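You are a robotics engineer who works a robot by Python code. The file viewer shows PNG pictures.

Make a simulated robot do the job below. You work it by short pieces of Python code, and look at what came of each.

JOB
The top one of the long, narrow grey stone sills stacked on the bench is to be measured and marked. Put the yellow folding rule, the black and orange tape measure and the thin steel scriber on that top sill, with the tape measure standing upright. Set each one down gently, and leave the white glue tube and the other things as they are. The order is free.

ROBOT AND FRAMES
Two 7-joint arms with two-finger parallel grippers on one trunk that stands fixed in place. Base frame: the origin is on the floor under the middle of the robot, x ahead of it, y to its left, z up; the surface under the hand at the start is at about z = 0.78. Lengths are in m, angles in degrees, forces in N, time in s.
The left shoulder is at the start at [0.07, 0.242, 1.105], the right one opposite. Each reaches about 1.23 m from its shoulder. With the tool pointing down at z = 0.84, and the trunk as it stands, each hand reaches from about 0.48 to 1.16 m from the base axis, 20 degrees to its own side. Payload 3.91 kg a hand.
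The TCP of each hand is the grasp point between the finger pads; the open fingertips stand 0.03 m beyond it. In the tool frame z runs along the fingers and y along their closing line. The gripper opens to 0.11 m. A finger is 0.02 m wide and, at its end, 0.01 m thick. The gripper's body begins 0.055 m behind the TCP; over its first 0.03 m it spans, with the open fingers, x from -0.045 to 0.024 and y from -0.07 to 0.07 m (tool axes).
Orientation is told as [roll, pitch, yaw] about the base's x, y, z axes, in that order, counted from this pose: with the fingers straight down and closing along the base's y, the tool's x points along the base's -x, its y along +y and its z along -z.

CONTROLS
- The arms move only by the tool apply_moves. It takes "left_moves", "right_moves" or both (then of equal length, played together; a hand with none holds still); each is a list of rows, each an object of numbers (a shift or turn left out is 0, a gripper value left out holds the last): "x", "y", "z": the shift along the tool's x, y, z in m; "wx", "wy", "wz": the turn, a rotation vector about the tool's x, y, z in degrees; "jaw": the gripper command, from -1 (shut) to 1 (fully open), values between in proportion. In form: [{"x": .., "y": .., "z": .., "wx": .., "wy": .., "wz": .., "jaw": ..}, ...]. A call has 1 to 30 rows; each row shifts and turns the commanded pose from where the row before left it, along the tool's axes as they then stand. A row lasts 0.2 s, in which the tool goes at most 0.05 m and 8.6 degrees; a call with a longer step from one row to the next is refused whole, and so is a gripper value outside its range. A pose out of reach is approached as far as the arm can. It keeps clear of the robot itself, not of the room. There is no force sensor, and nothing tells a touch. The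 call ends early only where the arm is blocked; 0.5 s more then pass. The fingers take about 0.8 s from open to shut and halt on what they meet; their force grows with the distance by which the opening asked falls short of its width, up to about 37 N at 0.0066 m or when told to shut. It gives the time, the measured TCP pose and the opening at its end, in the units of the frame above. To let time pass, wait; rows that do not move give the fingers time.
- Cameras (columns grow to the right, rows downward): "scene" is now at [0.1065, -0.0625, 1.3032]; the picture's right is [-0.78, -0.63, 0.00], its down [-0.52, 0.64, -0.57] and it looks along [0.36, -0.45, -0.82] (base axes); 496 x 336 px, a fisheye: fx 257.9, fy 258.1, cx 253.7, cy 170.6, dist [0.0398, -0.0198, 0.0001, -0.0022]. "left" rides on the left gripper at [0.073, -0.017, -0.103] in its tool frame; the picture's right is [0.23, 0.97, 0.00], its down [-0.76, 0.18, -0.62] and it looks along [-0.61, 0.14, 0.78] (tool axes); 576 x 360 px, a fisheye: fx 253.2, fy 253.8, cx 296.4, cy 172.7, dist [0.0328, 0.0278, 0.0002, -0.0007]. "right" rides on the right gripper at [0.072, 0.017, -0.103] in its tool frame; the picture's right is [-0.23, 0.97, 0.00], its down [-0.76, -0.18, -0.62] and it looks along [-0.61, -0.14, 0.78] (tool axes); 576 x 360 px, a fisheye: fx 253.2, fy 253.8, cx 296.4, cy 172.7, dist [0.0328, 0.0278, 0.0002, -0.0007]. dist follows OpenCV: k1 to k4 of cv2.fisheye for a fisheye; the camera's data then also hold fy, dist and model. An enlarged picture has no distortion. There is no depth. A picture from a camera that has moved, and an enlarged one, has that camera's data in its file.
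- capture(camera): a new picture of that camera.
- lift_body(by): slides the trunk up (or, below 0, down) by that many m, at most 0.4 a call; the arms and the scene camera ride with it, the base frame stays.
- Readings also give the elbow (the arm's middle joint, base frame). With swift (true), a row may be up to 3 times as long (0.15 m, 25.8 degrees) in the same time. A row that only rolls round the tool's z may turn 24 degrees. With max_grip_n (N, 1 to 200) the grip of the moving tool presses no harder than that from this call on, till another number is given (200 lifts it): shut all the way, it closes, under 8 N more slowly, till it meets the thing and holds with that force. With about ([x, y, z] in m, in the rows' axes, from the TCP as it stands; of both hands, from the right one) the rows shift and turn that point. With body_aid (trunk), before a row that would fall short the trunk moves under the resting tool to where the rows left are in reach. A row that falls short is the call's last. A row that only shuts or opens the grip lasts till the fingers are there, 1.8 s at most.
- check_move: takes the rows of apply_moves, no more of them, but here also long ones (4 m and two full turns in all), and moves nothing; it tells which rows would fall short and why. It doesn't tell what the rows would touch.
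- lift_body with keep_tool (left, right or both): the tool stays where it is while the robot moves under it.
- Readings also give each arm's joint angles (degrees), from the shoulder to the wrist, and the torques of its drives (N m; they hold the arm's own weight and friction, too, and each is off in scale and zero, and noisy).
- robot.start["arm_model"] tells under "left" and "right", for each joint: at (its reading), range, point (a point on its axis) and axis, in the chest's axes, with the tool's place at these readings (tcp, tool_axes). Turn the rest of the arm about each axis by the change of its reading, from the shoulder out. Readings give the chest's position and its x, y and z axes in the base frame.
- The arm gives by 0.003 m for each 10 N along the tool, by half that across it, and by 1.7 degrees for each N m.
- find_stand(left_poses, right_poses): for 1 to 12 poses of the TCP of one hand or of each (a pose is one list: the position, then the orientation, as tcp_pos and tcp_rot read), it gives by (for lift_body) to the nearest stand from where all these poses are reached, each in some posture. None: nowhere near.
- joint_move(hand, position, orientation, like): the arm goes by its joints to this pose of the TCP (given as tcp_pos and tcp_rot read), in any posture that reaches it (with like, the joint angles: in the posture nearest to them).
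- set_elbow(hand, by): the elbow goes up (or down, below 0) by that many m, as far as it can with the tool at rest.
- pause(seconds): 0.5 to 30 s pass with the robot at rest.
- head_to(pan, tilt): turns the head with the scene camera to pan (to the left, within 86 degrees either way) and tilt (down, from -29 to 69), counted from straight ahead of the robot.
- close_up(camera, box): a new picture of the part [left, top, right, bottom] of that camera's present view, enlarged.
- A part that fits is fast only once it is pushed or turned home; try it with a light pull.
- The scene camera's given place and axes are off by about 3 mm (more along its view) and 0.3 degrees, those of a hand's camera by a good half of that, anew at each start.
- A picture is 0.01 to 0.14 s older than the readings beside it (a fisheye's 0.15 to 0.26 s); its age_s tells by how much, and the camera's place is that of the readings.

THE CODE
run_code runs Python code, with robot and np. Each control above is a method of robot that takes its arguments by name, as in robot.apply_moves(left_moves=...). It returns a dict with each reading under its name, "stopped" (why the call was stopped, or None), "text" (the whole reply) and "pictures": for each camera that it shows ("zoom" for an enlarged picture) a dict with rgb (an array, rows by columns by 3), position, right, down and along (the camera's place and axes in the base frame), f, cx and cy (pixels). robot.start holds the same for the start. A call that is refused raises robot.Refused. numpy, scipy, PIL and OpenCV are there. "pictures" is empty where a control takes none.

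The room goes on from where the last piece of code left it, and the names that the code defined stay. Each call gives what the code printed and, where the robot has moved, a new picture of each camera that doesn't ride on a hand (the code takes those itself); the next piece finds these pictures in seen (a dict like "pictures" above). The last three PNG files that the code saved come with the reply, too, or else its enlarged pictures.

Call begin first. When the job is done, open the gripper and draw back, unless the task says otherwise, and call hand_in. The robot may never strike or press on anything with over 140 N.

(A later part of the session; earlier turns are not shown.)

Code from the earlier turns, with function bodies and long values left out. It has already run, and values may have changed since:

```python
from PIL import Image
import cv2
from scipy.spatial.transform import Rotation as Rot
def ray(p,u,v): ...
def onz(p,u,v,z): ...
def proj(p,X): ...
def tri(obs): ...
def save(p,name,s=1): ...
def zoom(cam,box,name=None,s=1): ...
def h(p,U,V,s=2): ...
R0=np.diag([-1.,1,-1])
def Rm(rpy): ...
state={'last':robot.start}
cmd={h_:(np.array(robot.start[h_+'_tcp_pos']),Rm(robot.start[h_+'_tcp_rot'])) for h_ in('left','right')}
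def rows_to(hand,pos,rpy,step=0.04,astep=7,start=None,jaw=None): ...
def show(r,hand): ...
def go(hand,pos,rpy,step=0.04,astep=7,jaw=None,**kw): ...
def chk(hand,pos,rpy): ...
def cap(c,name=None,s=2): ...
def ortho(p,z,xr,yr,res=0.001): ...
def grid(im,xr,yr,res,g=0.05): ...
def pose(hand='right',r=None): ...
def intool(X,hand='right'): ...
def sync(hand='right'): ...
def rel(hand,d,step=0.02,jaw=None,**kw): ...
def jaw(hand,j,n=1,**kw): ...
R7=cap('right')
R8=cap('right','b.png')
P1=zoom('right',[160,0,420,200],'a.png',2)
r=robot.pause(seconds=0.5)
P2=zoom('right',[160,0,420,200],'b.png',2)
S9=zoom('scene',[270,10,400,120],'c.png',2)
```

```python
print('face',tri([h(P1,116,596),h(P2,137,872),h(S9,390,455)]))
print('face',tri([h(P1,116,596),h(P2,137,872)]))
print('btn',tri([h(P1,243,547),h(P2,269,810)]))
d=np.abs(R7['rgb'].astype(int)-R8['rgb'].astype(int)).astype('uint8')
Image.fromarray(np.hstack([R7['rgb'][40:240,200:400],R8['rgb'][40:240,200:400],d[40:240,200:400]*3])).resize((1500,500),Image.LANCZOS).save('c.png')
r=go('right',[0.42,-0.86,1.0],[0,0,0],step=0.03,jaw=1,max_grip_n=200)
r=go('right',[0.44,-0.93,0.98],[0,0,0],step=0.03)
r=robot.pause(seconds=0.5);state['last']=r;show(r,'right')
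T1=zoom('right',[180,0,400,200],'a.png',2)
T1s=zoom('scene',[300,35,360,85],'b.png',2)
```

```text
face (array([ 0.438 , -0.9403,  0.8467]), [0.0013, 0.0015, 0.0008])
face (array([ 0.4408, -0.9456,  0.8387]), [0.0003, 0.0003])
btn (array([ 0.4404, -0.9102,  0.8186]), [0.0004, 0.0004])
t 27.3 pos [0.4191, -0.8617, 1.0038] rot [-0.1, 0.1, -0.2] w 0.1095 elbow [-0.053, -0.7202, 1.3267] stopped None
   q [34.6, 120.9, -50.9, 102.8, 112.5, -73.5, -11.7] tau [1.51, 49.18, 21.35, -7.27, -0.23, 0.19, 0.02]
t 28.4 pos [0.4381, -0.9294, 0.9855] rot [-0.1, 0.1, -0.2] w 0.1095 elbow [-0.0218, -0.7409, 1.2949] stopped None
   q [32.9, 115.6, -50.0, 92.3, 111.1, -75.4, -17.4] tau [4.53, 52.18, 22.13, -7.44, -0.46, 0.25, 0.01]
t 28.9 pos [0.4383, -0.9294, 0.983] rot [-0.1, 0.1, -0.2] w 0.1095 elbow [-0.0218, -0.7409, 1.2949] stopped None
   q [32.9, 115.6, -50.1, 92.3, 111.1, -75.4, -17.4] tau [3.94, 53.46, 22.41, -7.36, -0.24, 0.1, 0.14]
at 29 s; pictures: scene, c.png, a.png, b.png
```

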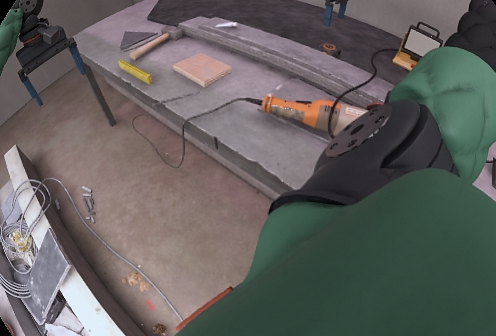

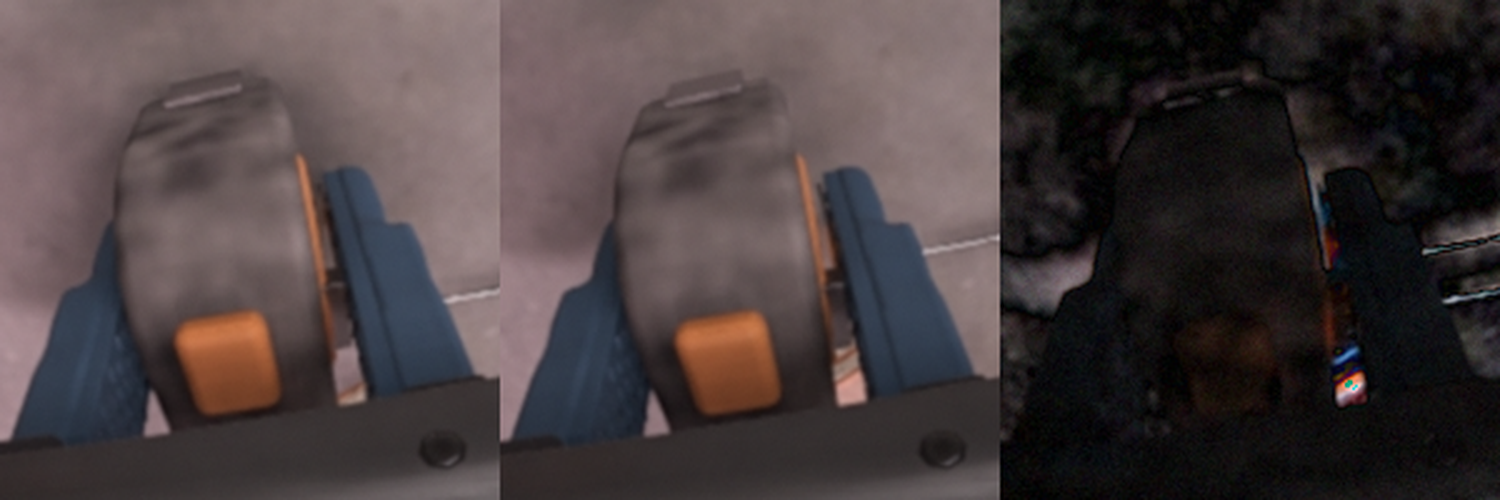

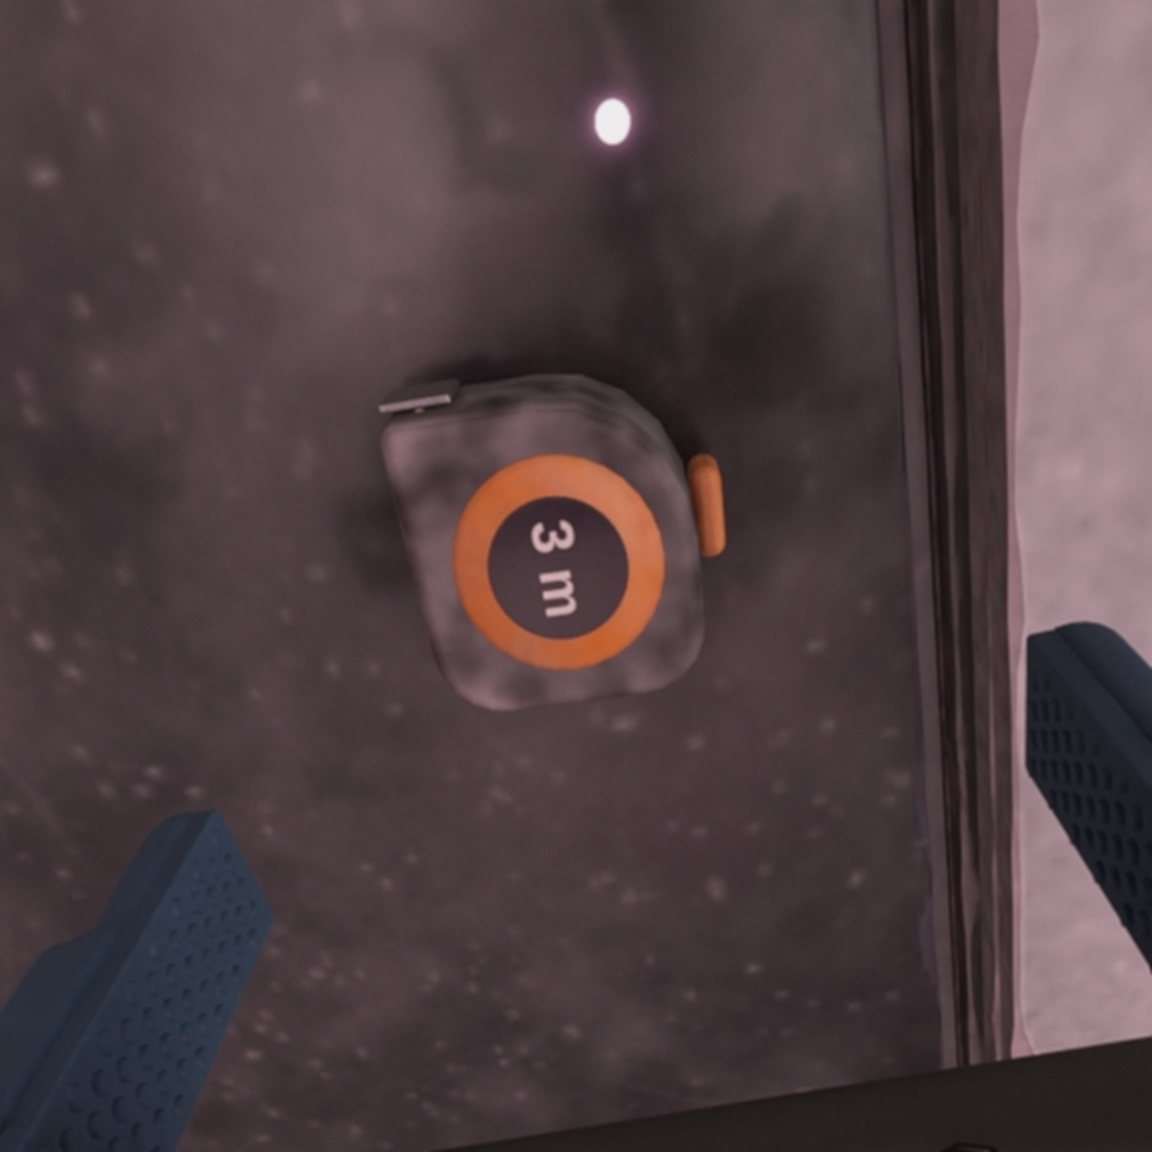

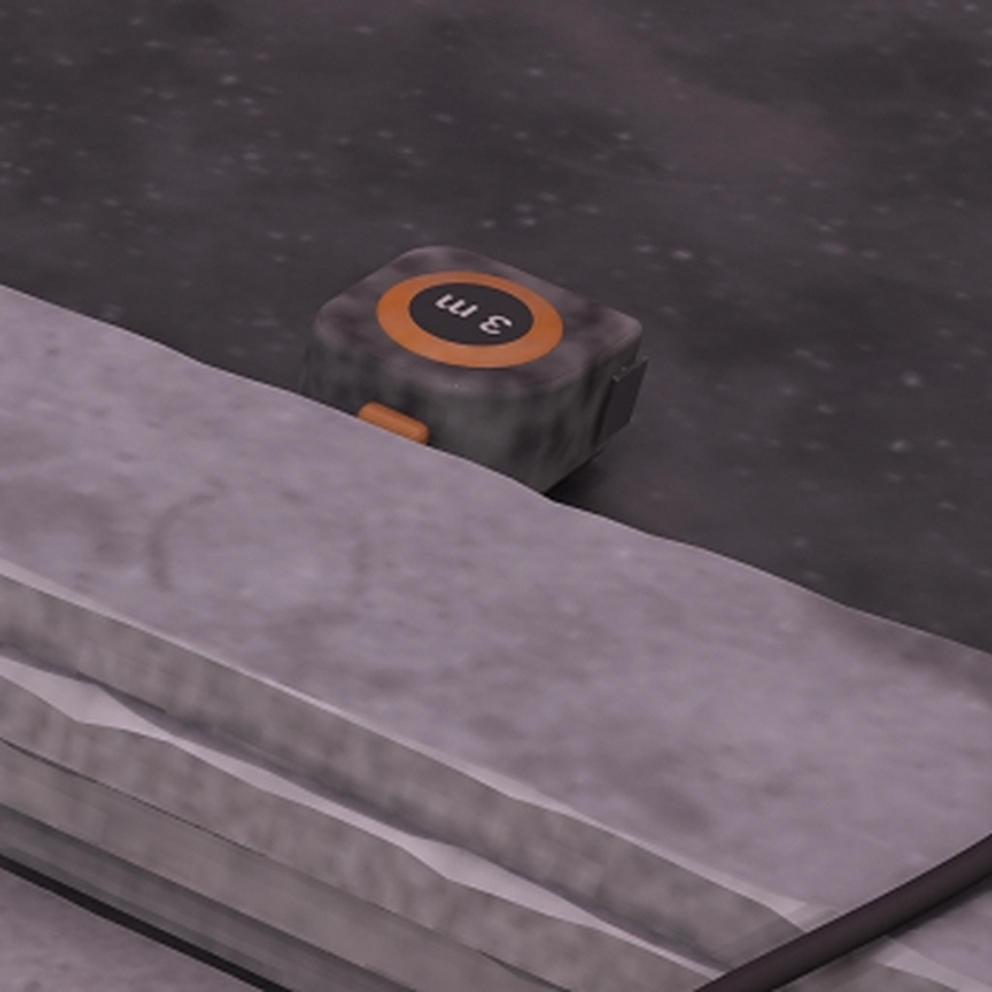

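```python
print('face',tri([h(P1,116,596),h(P2,137,872),h(T1,558,567),h(T1s,472,314)]))
print('face',tri([h(P1,116,596),h(P2,137,872),h(T1,558,567)]))
# fit orange disc as 3D circle from several views
from scipy.optimize import least_squares
def disc_pts(p,c,rad):
    im=p['rgb'].astype(float)
    m=((im[...,0]-im[...,2])>55).astype('uint8')
    cs,_=cv2.findContours(m,cv2.RETR_CCOMP,cv2.CHAIN_APPROX_NONE)
    cs=[k for k in cs if len(k)>60 and cv2.pointPolygonTest(k,(c[0]/2,c[1]/2),False)>0]
    k=max(cs,key=cv2.contourArea)
    return k[::3,0,:].astype(float)
def fitdisc(views,x0):
    RY=[]
    for p,c in views:
        pts=disc_pts(p,c,0); rs=[ray(p,*q) for q in pts]; RY.append((rs[0][0],np.array([d for o,d in rs])))
    def f(x):
        n=np.array([x[3],x[4],1.]);n/=np.linalg.norm(n);out=[]
        for o,D in RY:
            t=((x[:3]-o)@n)/(D@n);Q=o+D*t[:,None]-x[:3]
            rr=np.linalg.norm(Q,axis=1)
            out.append(rr-x[5])
        return np.concatenate(out)
    s=least_squares(f,x0);return s.x,np.std(s.fun)
V=[(P1,(116,596)),(P2,(137,872)),(T1,(558,567)),(T1s,(472,314))]
print(fitdisc(V,[0.44,-0.943,0.843,0,0,0.022]))
print(fitdisc(V[:3],[0.44,-0.943,0.843,0,0,0.022]))
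xr=(0.36,0.52);yr=(-1.0,-0.83)
Image.fromarray(np.hstack([grid(ortho(p,0.842,xr,yr,0.0003),xr,yr,0.0003,0.02) for p in (T1,P1,T1s)])).save('a.png')
```

```text
face (array([ 0.4393, -0.9421,  0.8457]), [0.0011, 0.0023, 0.0012, 0.0021])
face (array([ 0.4404, -0.9441,  0.8407]), [0.0001, 0.0008, 0.0007])
(array([ 0.4391, -0.9414,  0.8461, -0.0156,  0.0116,  0.0233]), np.float64(0.0017008144889096748))
(array([ 0.4412, -0.9443,  0.8391,  0.001 ,  0.0111,  0.0241]), np.float64(0.0005118304950611443))
at 29 s; pictures: a.png
```

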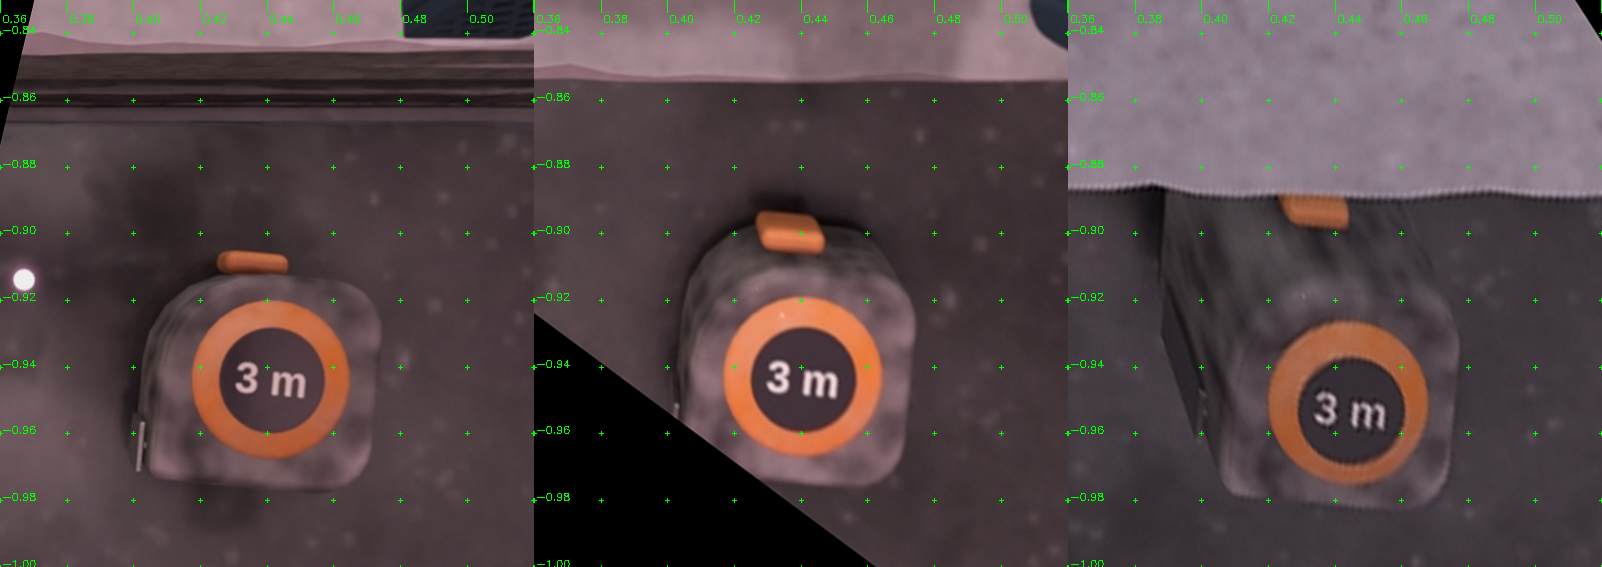

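```python
def rpy_of(R): return Rot.from_matrix(R@R0.T).as_euler('xyz',degrees=True)
al=np.radians(30)
def toolR(u,n,al=al):
    u=np.array(u,float);n=np.array(n,float)
    z=-np.sin(al)*u-np.cos(al)*n; x=-np.cos(al)*u+np.sin(al)*n
    return np.stack([x,np.cross(z,x),z],1)
def Rz(d): return Rot.from_euler('z',d,degrees=True).as_matrix()
u0=Rz(-5)@[0,1,0];n0=np.array([0,0,1.])
Rg=toolR(u0,n0); print(rpy_of(Rg))
C0=np.array([0.440,-0.944,0.823])
Pg=C0+0.007*u0+0.014*n0
def chkpath(hand,wps):
    rows=[];st=cmd[hand]
    for p,rpy in wps:
        rows+=rows_to(hand,p,rpy,step=0.12,astep=25,start=st); st=(np.array(p,float),Rm(rpy))
    print(len(rows),robot.check_move(**{hand+'_moves':rows})['text'])
for ny in (90,120,135,180):
    n1=Rz(ny)@[1,0,0]; Rp=toolR([0,0,1],n1)
    Rmid=Rz(-90)@Rg
    chkpath('right',[(Pg-0.1*Rg[:,2],rpy_of(Rg)),(Pg,rpy_of(Rg)),(Pg+[0,0,0.12],rpy_of(Rg)),([0.55,-0.85,0.96],rpy_of(Rmid)),([0.65,-0.78,0.96],rpy_of(Rp)),([0.65,-0.78,0.903],rpy_of(Rp))])
```

```text
[-0. 30. 85.]
16 every row is in reach
16 every row is in reach
15 every row is in reach
15 every row is in reach
at 29 s; pictures: scene
```

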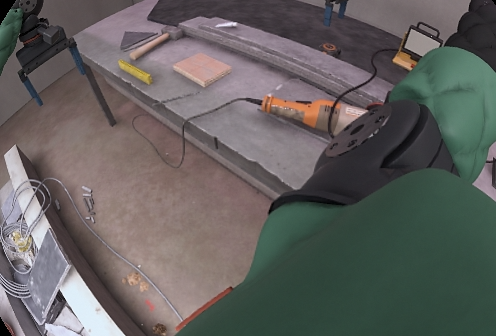

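```python
r=go('right',[0.44,-0.90,1.0],[0,0,85],step=0.03)
r=go('right',Pg-0.10*Rg[:,2],rpy_of(Rg),step=0.02,astep=5)
r=robot.pause(seconds=0.5);state['last']=r;show(r,'right')
T2=zoom('right',[180,0,400,200],'a.png',2)
T2s=zoom('scene',[270,0,400,120],'b.png',2)
V=[(P1,(116,596)),(P2,(137,872)),(T1,(558,567))]
print(Pg,Pg-0.1*Rg[:,2],proj(T2,[0.4405,-0.944,0.841])*2)
```

```text
t 31.9 pos [0.4393, -0.8997, 1.0012] rot [0.0, 0.3, 85.0] w 0.1095 elbow [-0.047, -0.7467, 1.2716] stopped None
   q [41.7, 114.4, -51.7, 96.5, 106.8, -80.5, -97.8] tau [3.06, 45.47, 23.71, -7.17, -0.14, 0.21, -0.04]
t 33.7 pos [0.4427, -0.8853, 0.9252] rot [-0.2, 30.0, 84.9] w 0.1095 elbow [-0.0186, -0.7481, 1.2891] stopped None
   q [32.1, 115.0, -53.2, 110.0, 72.8, -71.4, -73.6] tau [4.38, 49.97, 21.87, -5.41, -0.74, 0.07, -0.1]
t 34.2 pos [0.4432, -0.8851, 0.9252] rot [-0.2, 30.0, 85.0] w 0.1095 elbow [-0.0168, -0.746, 1.2872] stopped None
   q [32.1, 115.0, -53.1, 109.9, 72.8, -71.4, -73.7] tau [5.53, 49.38, 22.1, -5.2, -0.85, 0.13, -0.06]
[ 0.4406 -0.937   0.837 ] [ 0.445  -0.8872  0.9236] [589.4595 557.8297]
at 34 s; pictures: scene, a.png, b.png
```

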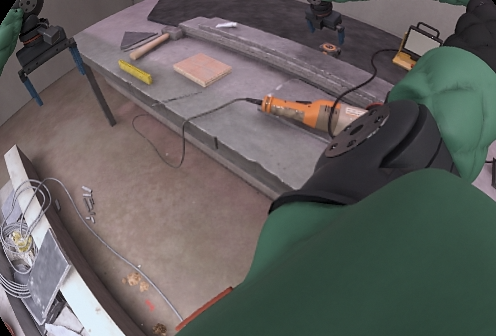

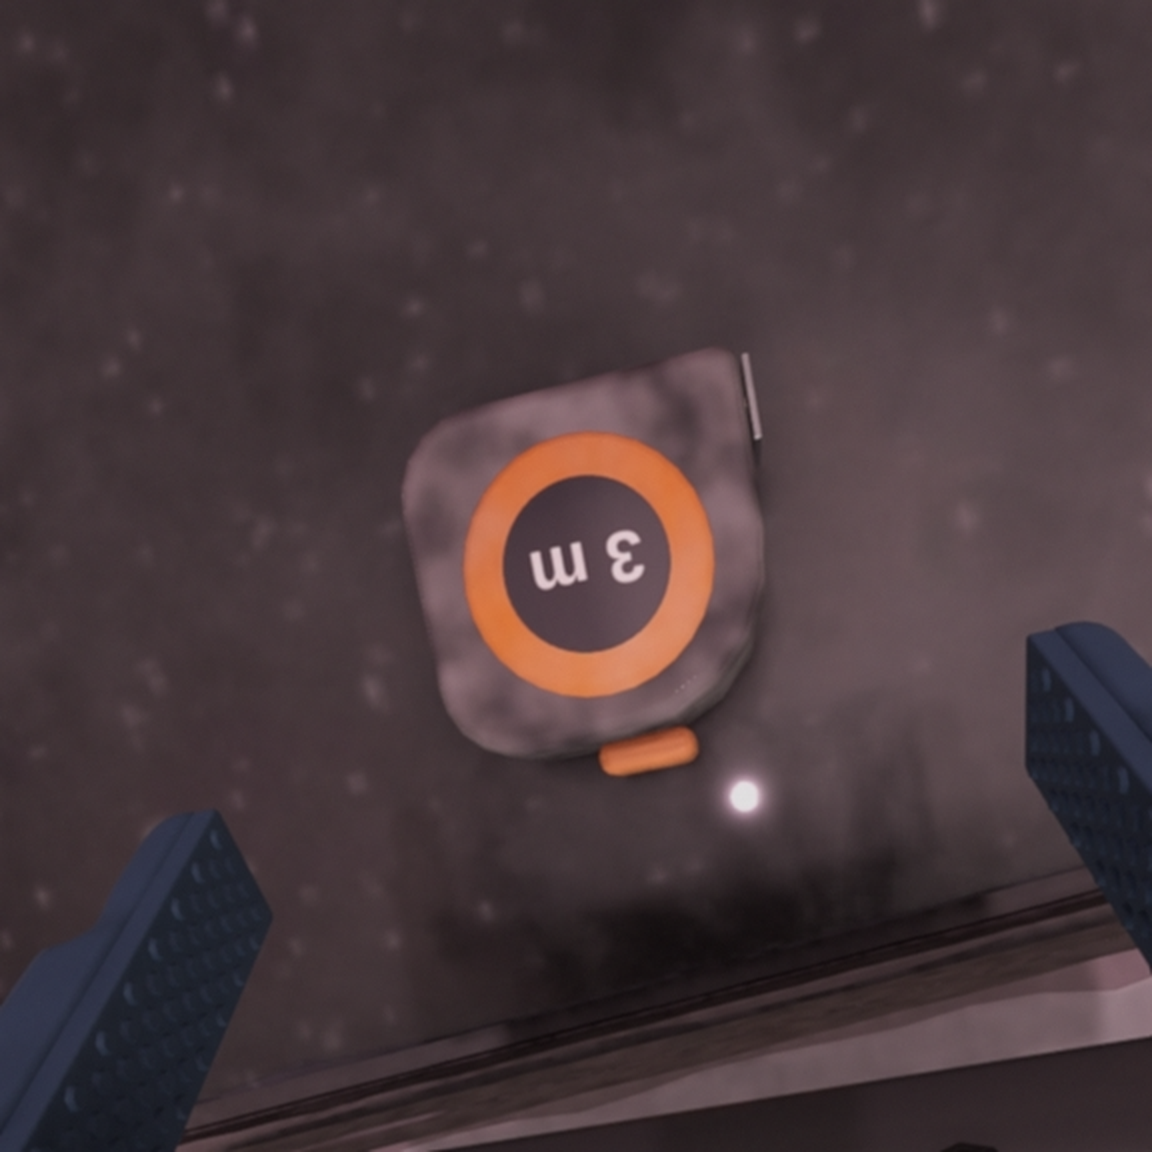

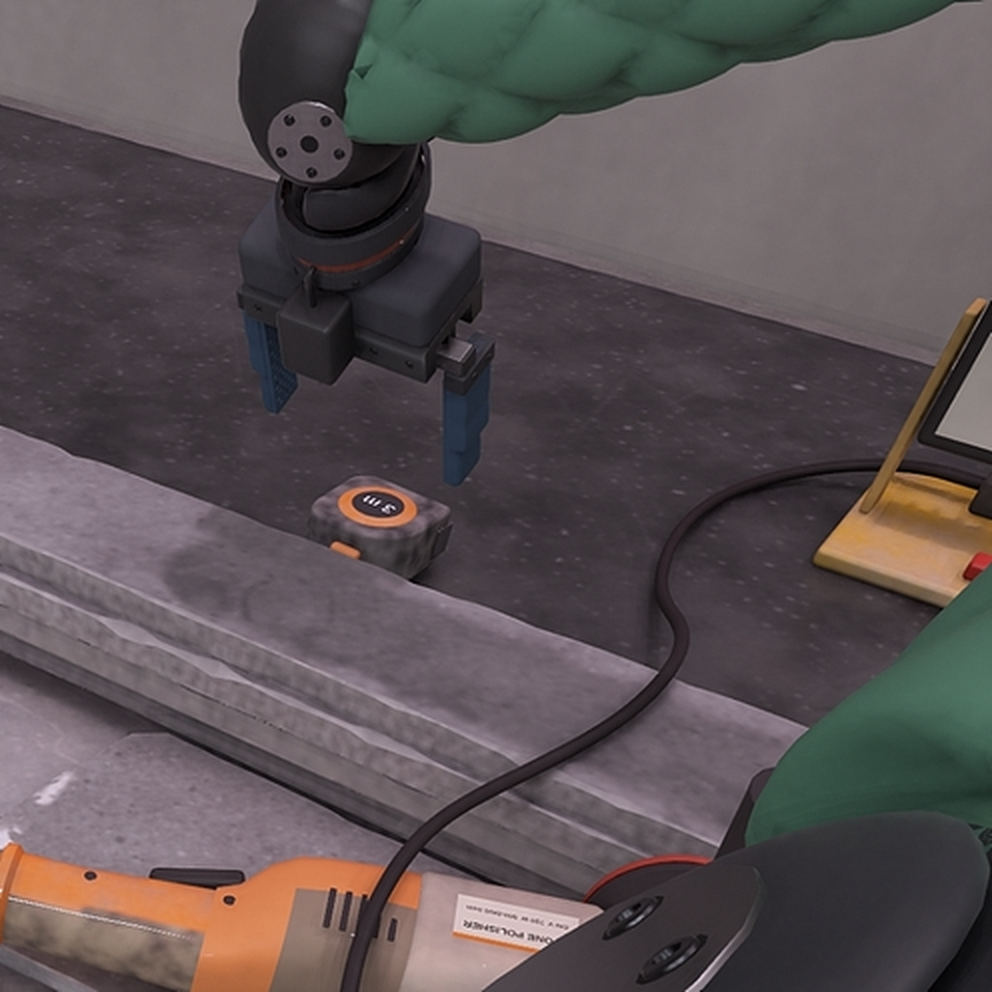

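```python
print('face',tri([h(P1,116,596),h(P2,137,872),h(T1,558,567),h(T2,587,564)]))
print(fitdisc(V+[(T2,(587,564))],[0.44,-0.943,0.843,0,0,0.022]))
def sweep(pa,pb,xr,yr,zs,res=0.0005):
    out=[]
    def prep(p,z):
        g=cv2.cvtColor(ortho(p,z,xr,yr,res),cv2.COLOR_RGB2GRAY).astype('f')
        return cv2.GaussianBlur(g,(0,0),1.2)-cv2.GaussianBlur(g,(0,0),6)
    for z in zs:
        a=prep(pa,z);b=prep(pb,z);m=6
        c=cv2.matchTemplate(a,b[m:-m,m:-m],cv2.TM_CCOEFF_NORMED)
        i=np.unravel_index(c.argmax(),c.shape)
        out.append((round(z,4),round(float(c[m,m]),2),round(float(c.max()),2),(int(i[1])-m,int(i[0])-m)))
    return out
for o in sweep(P1,T1,(0.48,0.54),(-0.96,-0.88),np.arange(0.79,0.815,0.002)): print(o)
print()
for o in sweep(T2,T1,(0.48,0.51),(-0.98,-0.88),np.arange(0.79,0.815,0.002)): print(o)
r=go('right',Pg-0.03*Rg[:,2]+[0.001,-0.002,-0.001],rpy_of(Rg),step=0.015)
T3=zoom('right',[160,0,420,230],'a.png',2)
T3s=zoom('scene',[290,10,380,90],'b.png',2)
```

```text
face (array([ 0.4407, -0.9439,  0.8406]), [0.0002, 0.0011, 0.0005, 0.0009])
(array([ 0.4413, -0.9438,  0.8394,  0.0002,  0.0101,  0.0241]), np.float64(0.0005795448916631854))
(np.float64(0.79), -0.01, 0.18, (-4, 6))
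(np.float64(0.792), -0.02, 0.23, (-4, 6))
(np.float64(0.794), 0.01, 0.28, (-4, 5))
(np.float64(0.796), 0.11, 0.32, (-3, 3))
(np.float64(0.798), 0.24, 0.36, (-3, 2))
(np.float64(0.8), 0.34, 0.41, (-2, 0))
(np.float64(0.802), 0.37, 0.46, (-2, -2))
(np.float64(0.804), 0.33, 0.51, (-1, -4))
(np.float64(0.806), 0.23, 0.54, (-1, -6))
(np.float64(0.808), 0.12, 0.56, (0, -6))
(np.float64(0.81), 0.03, 0.5, (0, -6))
(np.float64(0.812), -0.02, 0.36, (0, -6))
(np.float64(0.814), -0.01, 0.21, (0, -6))

(np.float64(0.79), 0.14, 0.19, (3, 0))
(np.float64(0.792), 0.13, 0.19, (3, 0))
(np.float64(0.794), 0.14, 0.22, (3, 0))
(np.float64(0.796), 0.17, 0.25, (3, 0))
(np.float64(0.798), 0.19, 0.27, (2, -1))
(np.float64(0.8), 0.18, 0.27, (2, -2))
(np.float64(0.802), 0.13, 0.24, (2, -3))
(np.float64(0.804), 0.07, 0.22, (3, -3))
(np.float64(0.806), 0.02, 0.25, (4, -3))
(np.float64(0.808), -0.03, 0.31, (5, -3))
(np.float64(0.81), -0.07, 0.39, (5, -3))
(np.float64(0.812), -0.11, 0.47, (5, -4))
(np.float64(0.814), -0.12, 0.55, (5, -4))
t 35.7 pos [0.44, -0.9212, 0.8651] rot [0.0, 29.8, 85.0] w 0.1095 elbow [-0.0015, -0.7568, 1.2646] stopped None
   q [30.2, 112.0, -57.2, 105.2, 70.2, -66.0, -73.8] tau [5.49, 50.56, 21.9, -6.72, -0.95, 0.01, 0.0]
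at 36 s; pictures: scene, a.png, b.png
```

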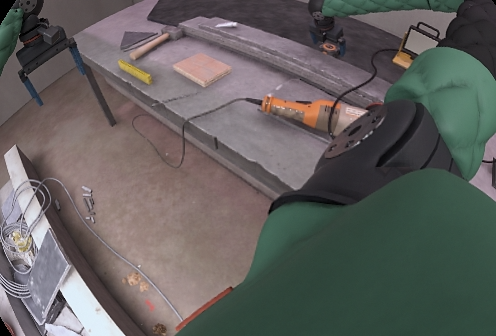

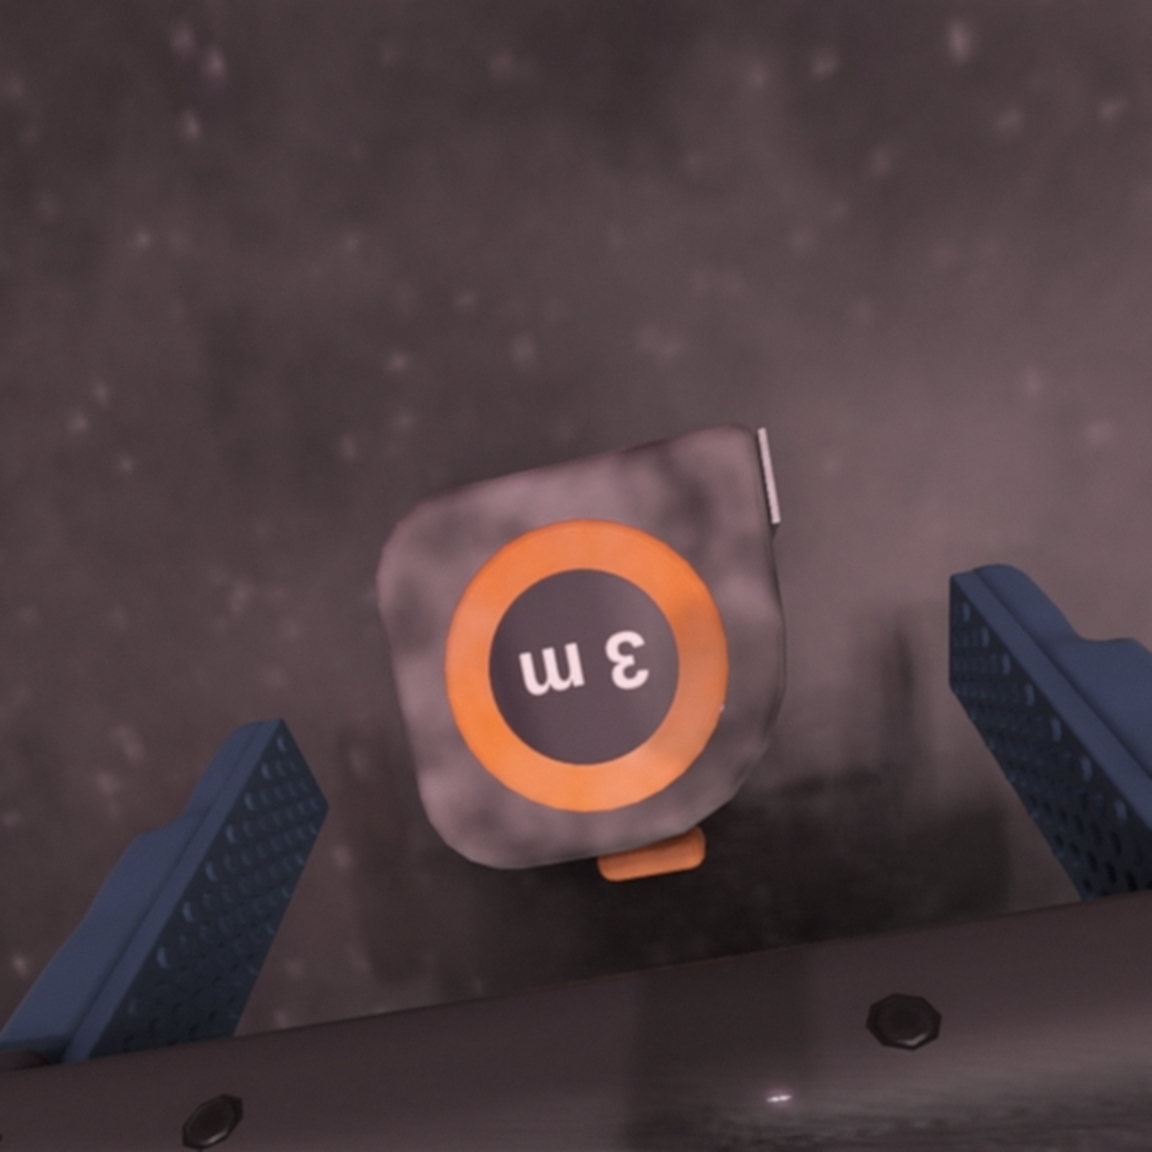

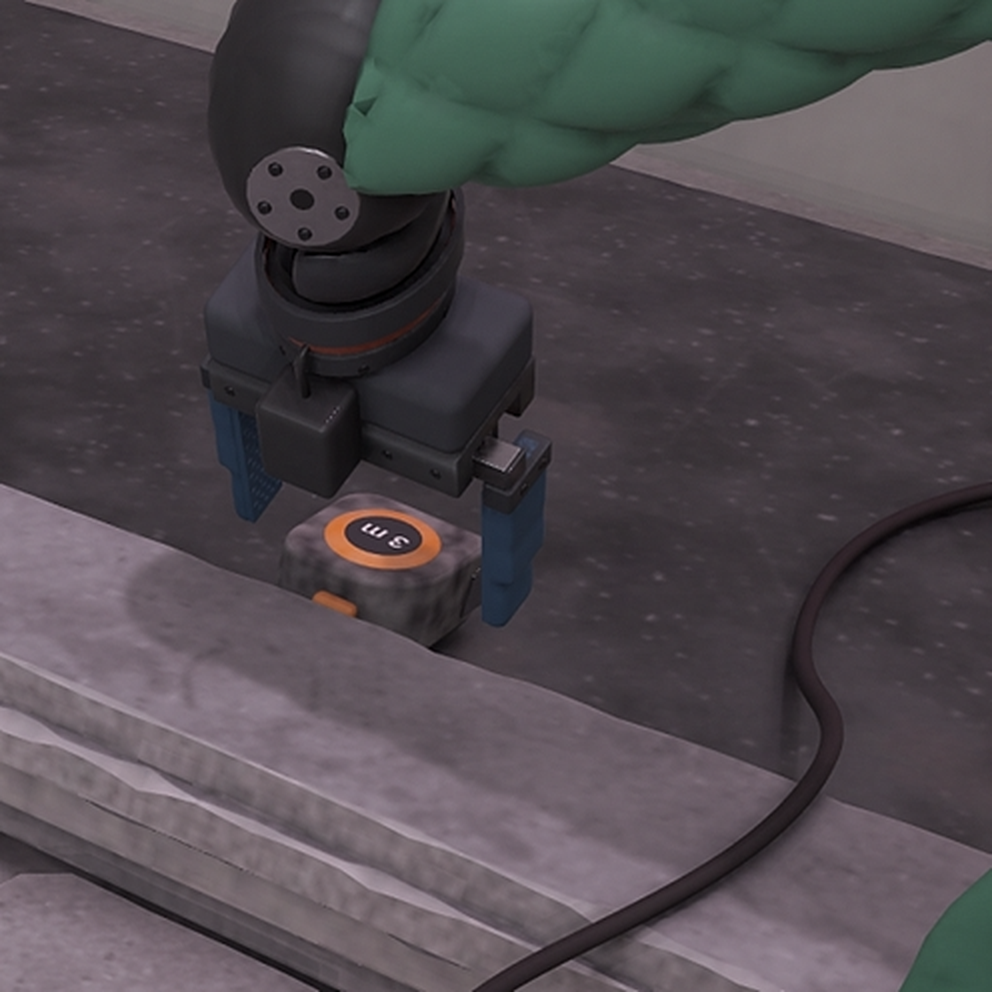

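```python
def goto_meas(hand,pos,rpy,step=0.01,astep=5,**kw):
    # aim so that the measured pose arrives at pos
    p,R=pose(hand); off=cmd[hand][0]-p
    return go(hand,np.array(pos)+off,rpy,step=step,astep=astep,**kw)
r=goto_meas('right',[0.4405,-0.9365,0.8375],rpy_of(Rg),step=0.008)
r=jaw('right',0.5,max_grip_n=12)
T4=zoom('right',[160,0,420,230],'a.png',2)
r=jaw('right',-1,max_grip_n=12)
r=jaw('right',-1,n=2,max_grip_n=200)
r=robot.pause(seconds=0.5);state['last']=r;show(r,'right')
tape_grasp=pose()
T5=zoom('right',[160,0,420,230],'b.png',2)
T5s=zoom('scene',[290,10,380,90],'c.png',2)
```

```text
t 37.1 pos [0.441, -0.9371, 0.8358] rot [0.0, 29.8, 85.0] w 0.1095 elbow [0.011, -0.7626, 1.2532] stopped None
   q [29.2, 110.1, -58.5, 102.7, 69.0, -63.9, -73.7] tau [7.2, 53.67, 21.22, -5.52, -0.74, 0.2, 0.03]
t 38.9 pos [0.4424, -0.9377, 0.8363] rot [0.1, 29.7, 85.0] w 0.0828 elbow [0.011, -0.7626, 1.2532] stopped None
   q [29.1, 110.0, -58.3, 102.6, 69.2, -64.1, -74.0] tau [4.75, 53.14, 22.21, -6.91, -0.99, 0.21, 0.26]
t 40.5 pos [0.4424, -0.9376, 0.8366] rot [0.3, 29.8, 84.9] w 0.0679 elbow [0.0114, -0.7598, 1.2511] stopped None
   q [29.1, 110.0, -58.3, 102.5, 69.2, -64.2, -74.0] tau [6.04, 52.25, 21.63, -6.08, -1.13, 0.31, -0.02]
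t 41.1 pos [0.442, -0.9375, 0.8366] rot [0.2, 29.8, 84.8] w 0.068 elbow [0.0095, -0.7619, 1.2519] stopped None
   q [29.1, 110.0, -58.3, 102.6, 69.1, -64.1, -73.8] tau [7.12, 52.38, 22.18, -4.52, -1.09, 0.1, -0.02]
t 41.6 pos [0.4421, -0.9378, 0.8366] rot [0.2, 29.8, 84.8] w 0.068 elbow [0.0132, -0.7591, 1.2519] stopped None
   q [29.1, 110.0, -58.3, 102.6, 69.2, -64.1, -73.8] tau [5.47, 52.93, 19.66, -4.64, -1.0, 0.24, 0.18]
at 42 s; pictures: scene, a.png, b.png, c.png
```

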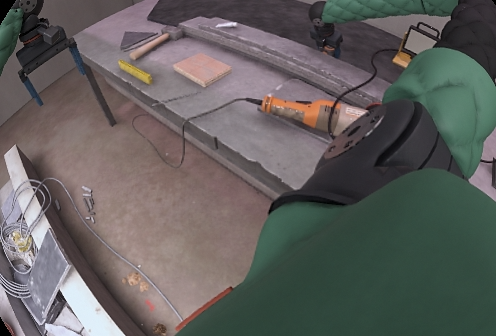

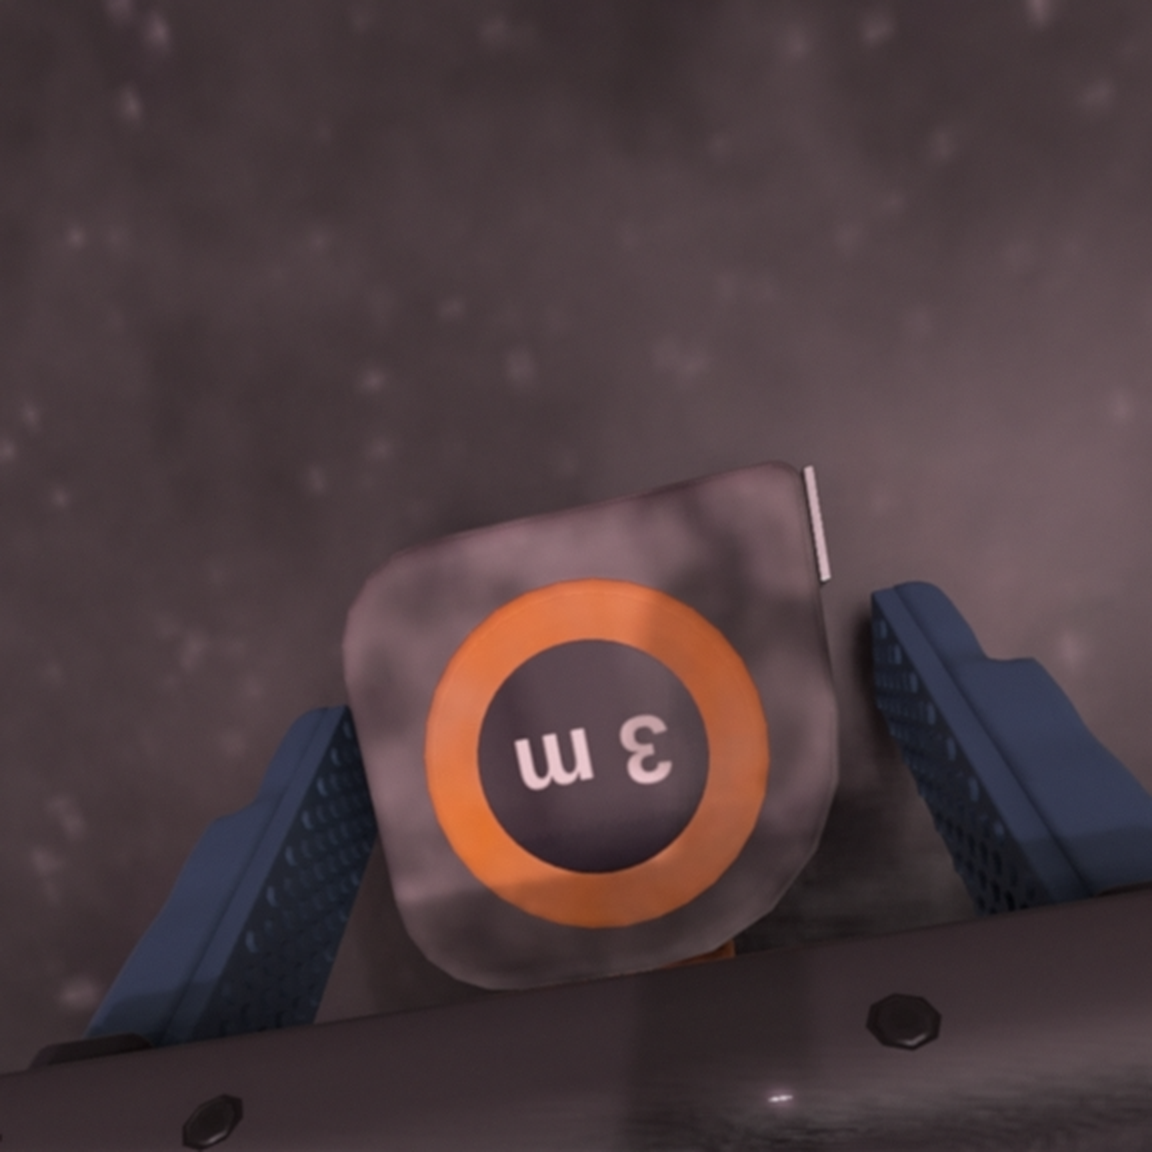

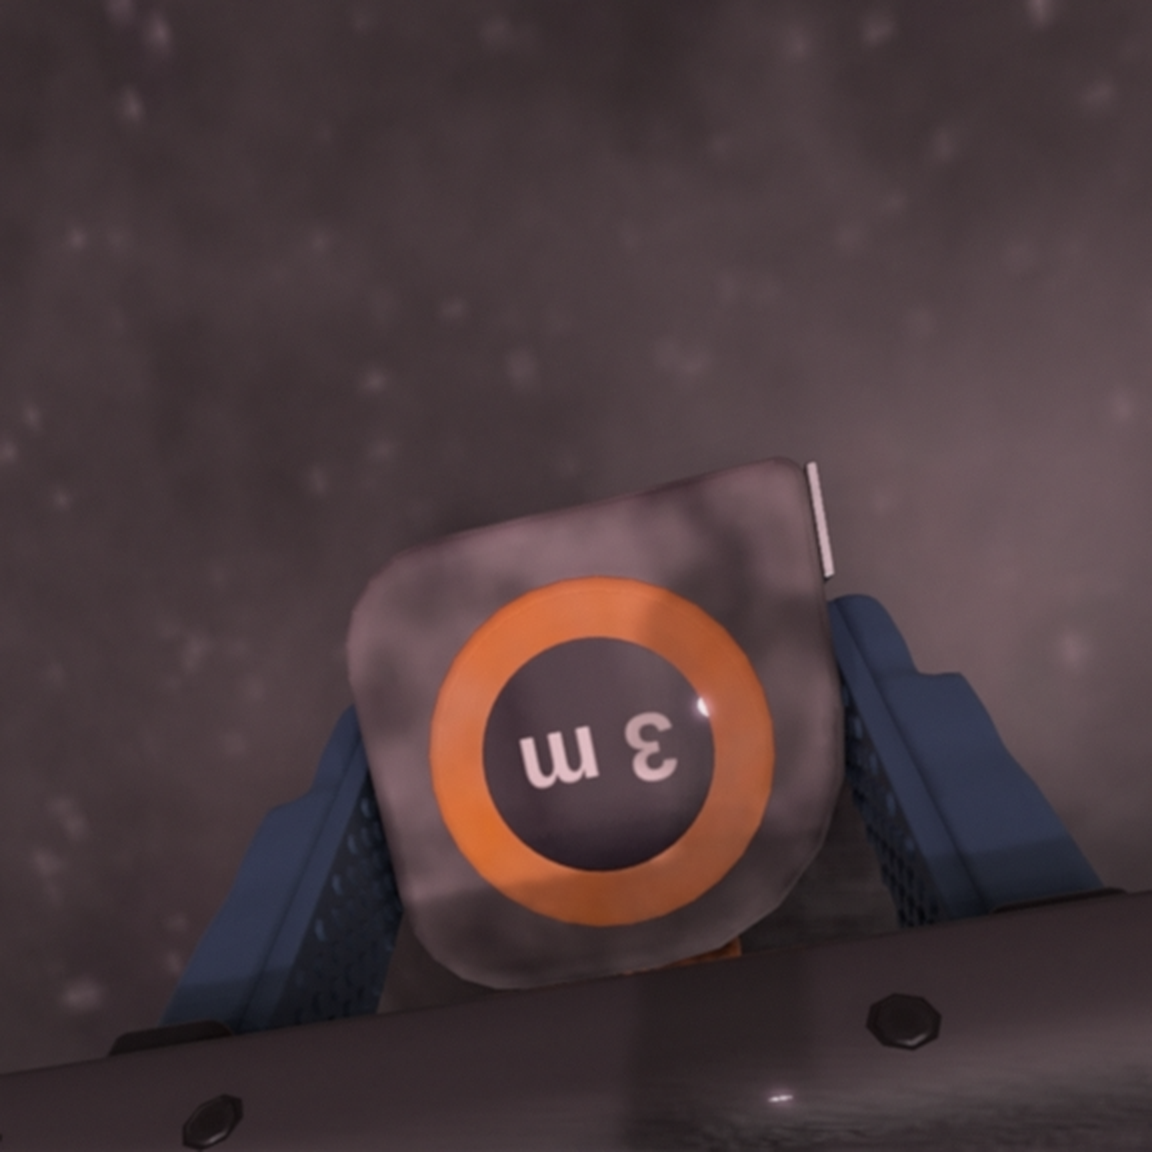

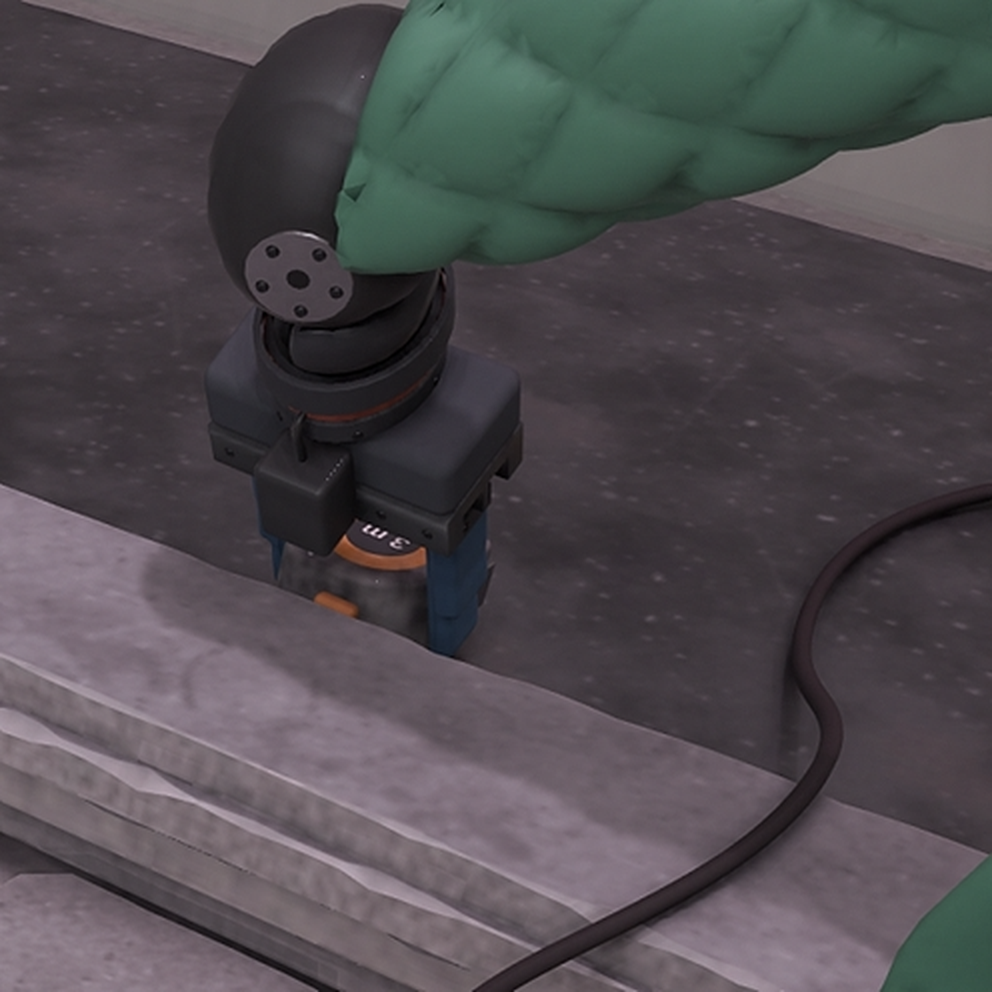

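```python
def held(w,tol=0.002):
    x=state['last']['right_gripper_width']
    if abs(x-w)>tol: raise RuntimeError('grip changed %.4f'%x)
r=rel('right',[0,-0.003,0.03],step=0.008);held(0.068)
r=rel('right',[0,0,0.07],step=0.012);held(0.068)
T6=zoom('right',[160,0,420,230],'a.png',2)
r=go('right',[0.52,-0.92,0.94],[0,0,85],step=0.012,astep=4);held(0.068)
r=go('right',[0.58,-0.90,0.94],[0,0,0],step=0.012,astep=5);held(0.068)
T7=zoom('right',[160,0,420,230],'b.png',2)
```

```text
t 42.8 pos [0.441, -0.9402, 0.8675] rot [0.2, 29.8, 84.8] w 0.068 elbow [0.0038, -0.7547, 1.2629] stopped None
   q [29.7, 111.7, -56.7, 102.8, 71.2, -65.5, -75.9] tau [5.53, 53.09, 23.77, -7.61, -1.19, -0.01, 0.19]
t 44.5 pos [0.443, -0.9407, 0.9375] rot [0.0, 29.9, 84.8] w 0.068 elbow [-0.014, -0.746, 1.2909] stopped None
   q [31.0, 114.9, -52.6, 103.3, 75.3, -69.4, -79.9] tau [5.39, 53.24, 23.6, -6.4, -1.25, 0.11, -0.02]
t 46.6 pos [0.5172, -0.9183, 0.9412] rot [0.0, 0.2, 85.3] w 0.068 elbow [0.0311, -0.7769, 1.2055] stopped None
   q [35.1, 103.8, -44.7, 87.9, 101.3, -81.3, -97.1] tau [9.64, 54.19, 26.51, -2.27, -0.41, 0.45, 0.11]
t 51.1 pos [0.5784, -0.897, 0.9416] rot [-0.1, 0.3, 0.0] w 0.068 elbow [0.0807, -0.7827, 1.144] stopped None
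   q [33.2, 95.2, -34.4, 84.7, 94.2, -89.1, -8.2] tau [12.49, 55.96, 25.58, -0.29, -0.26, -0.03, -0.02]
at 51 s; pictures: scene, a.png, b.png
```

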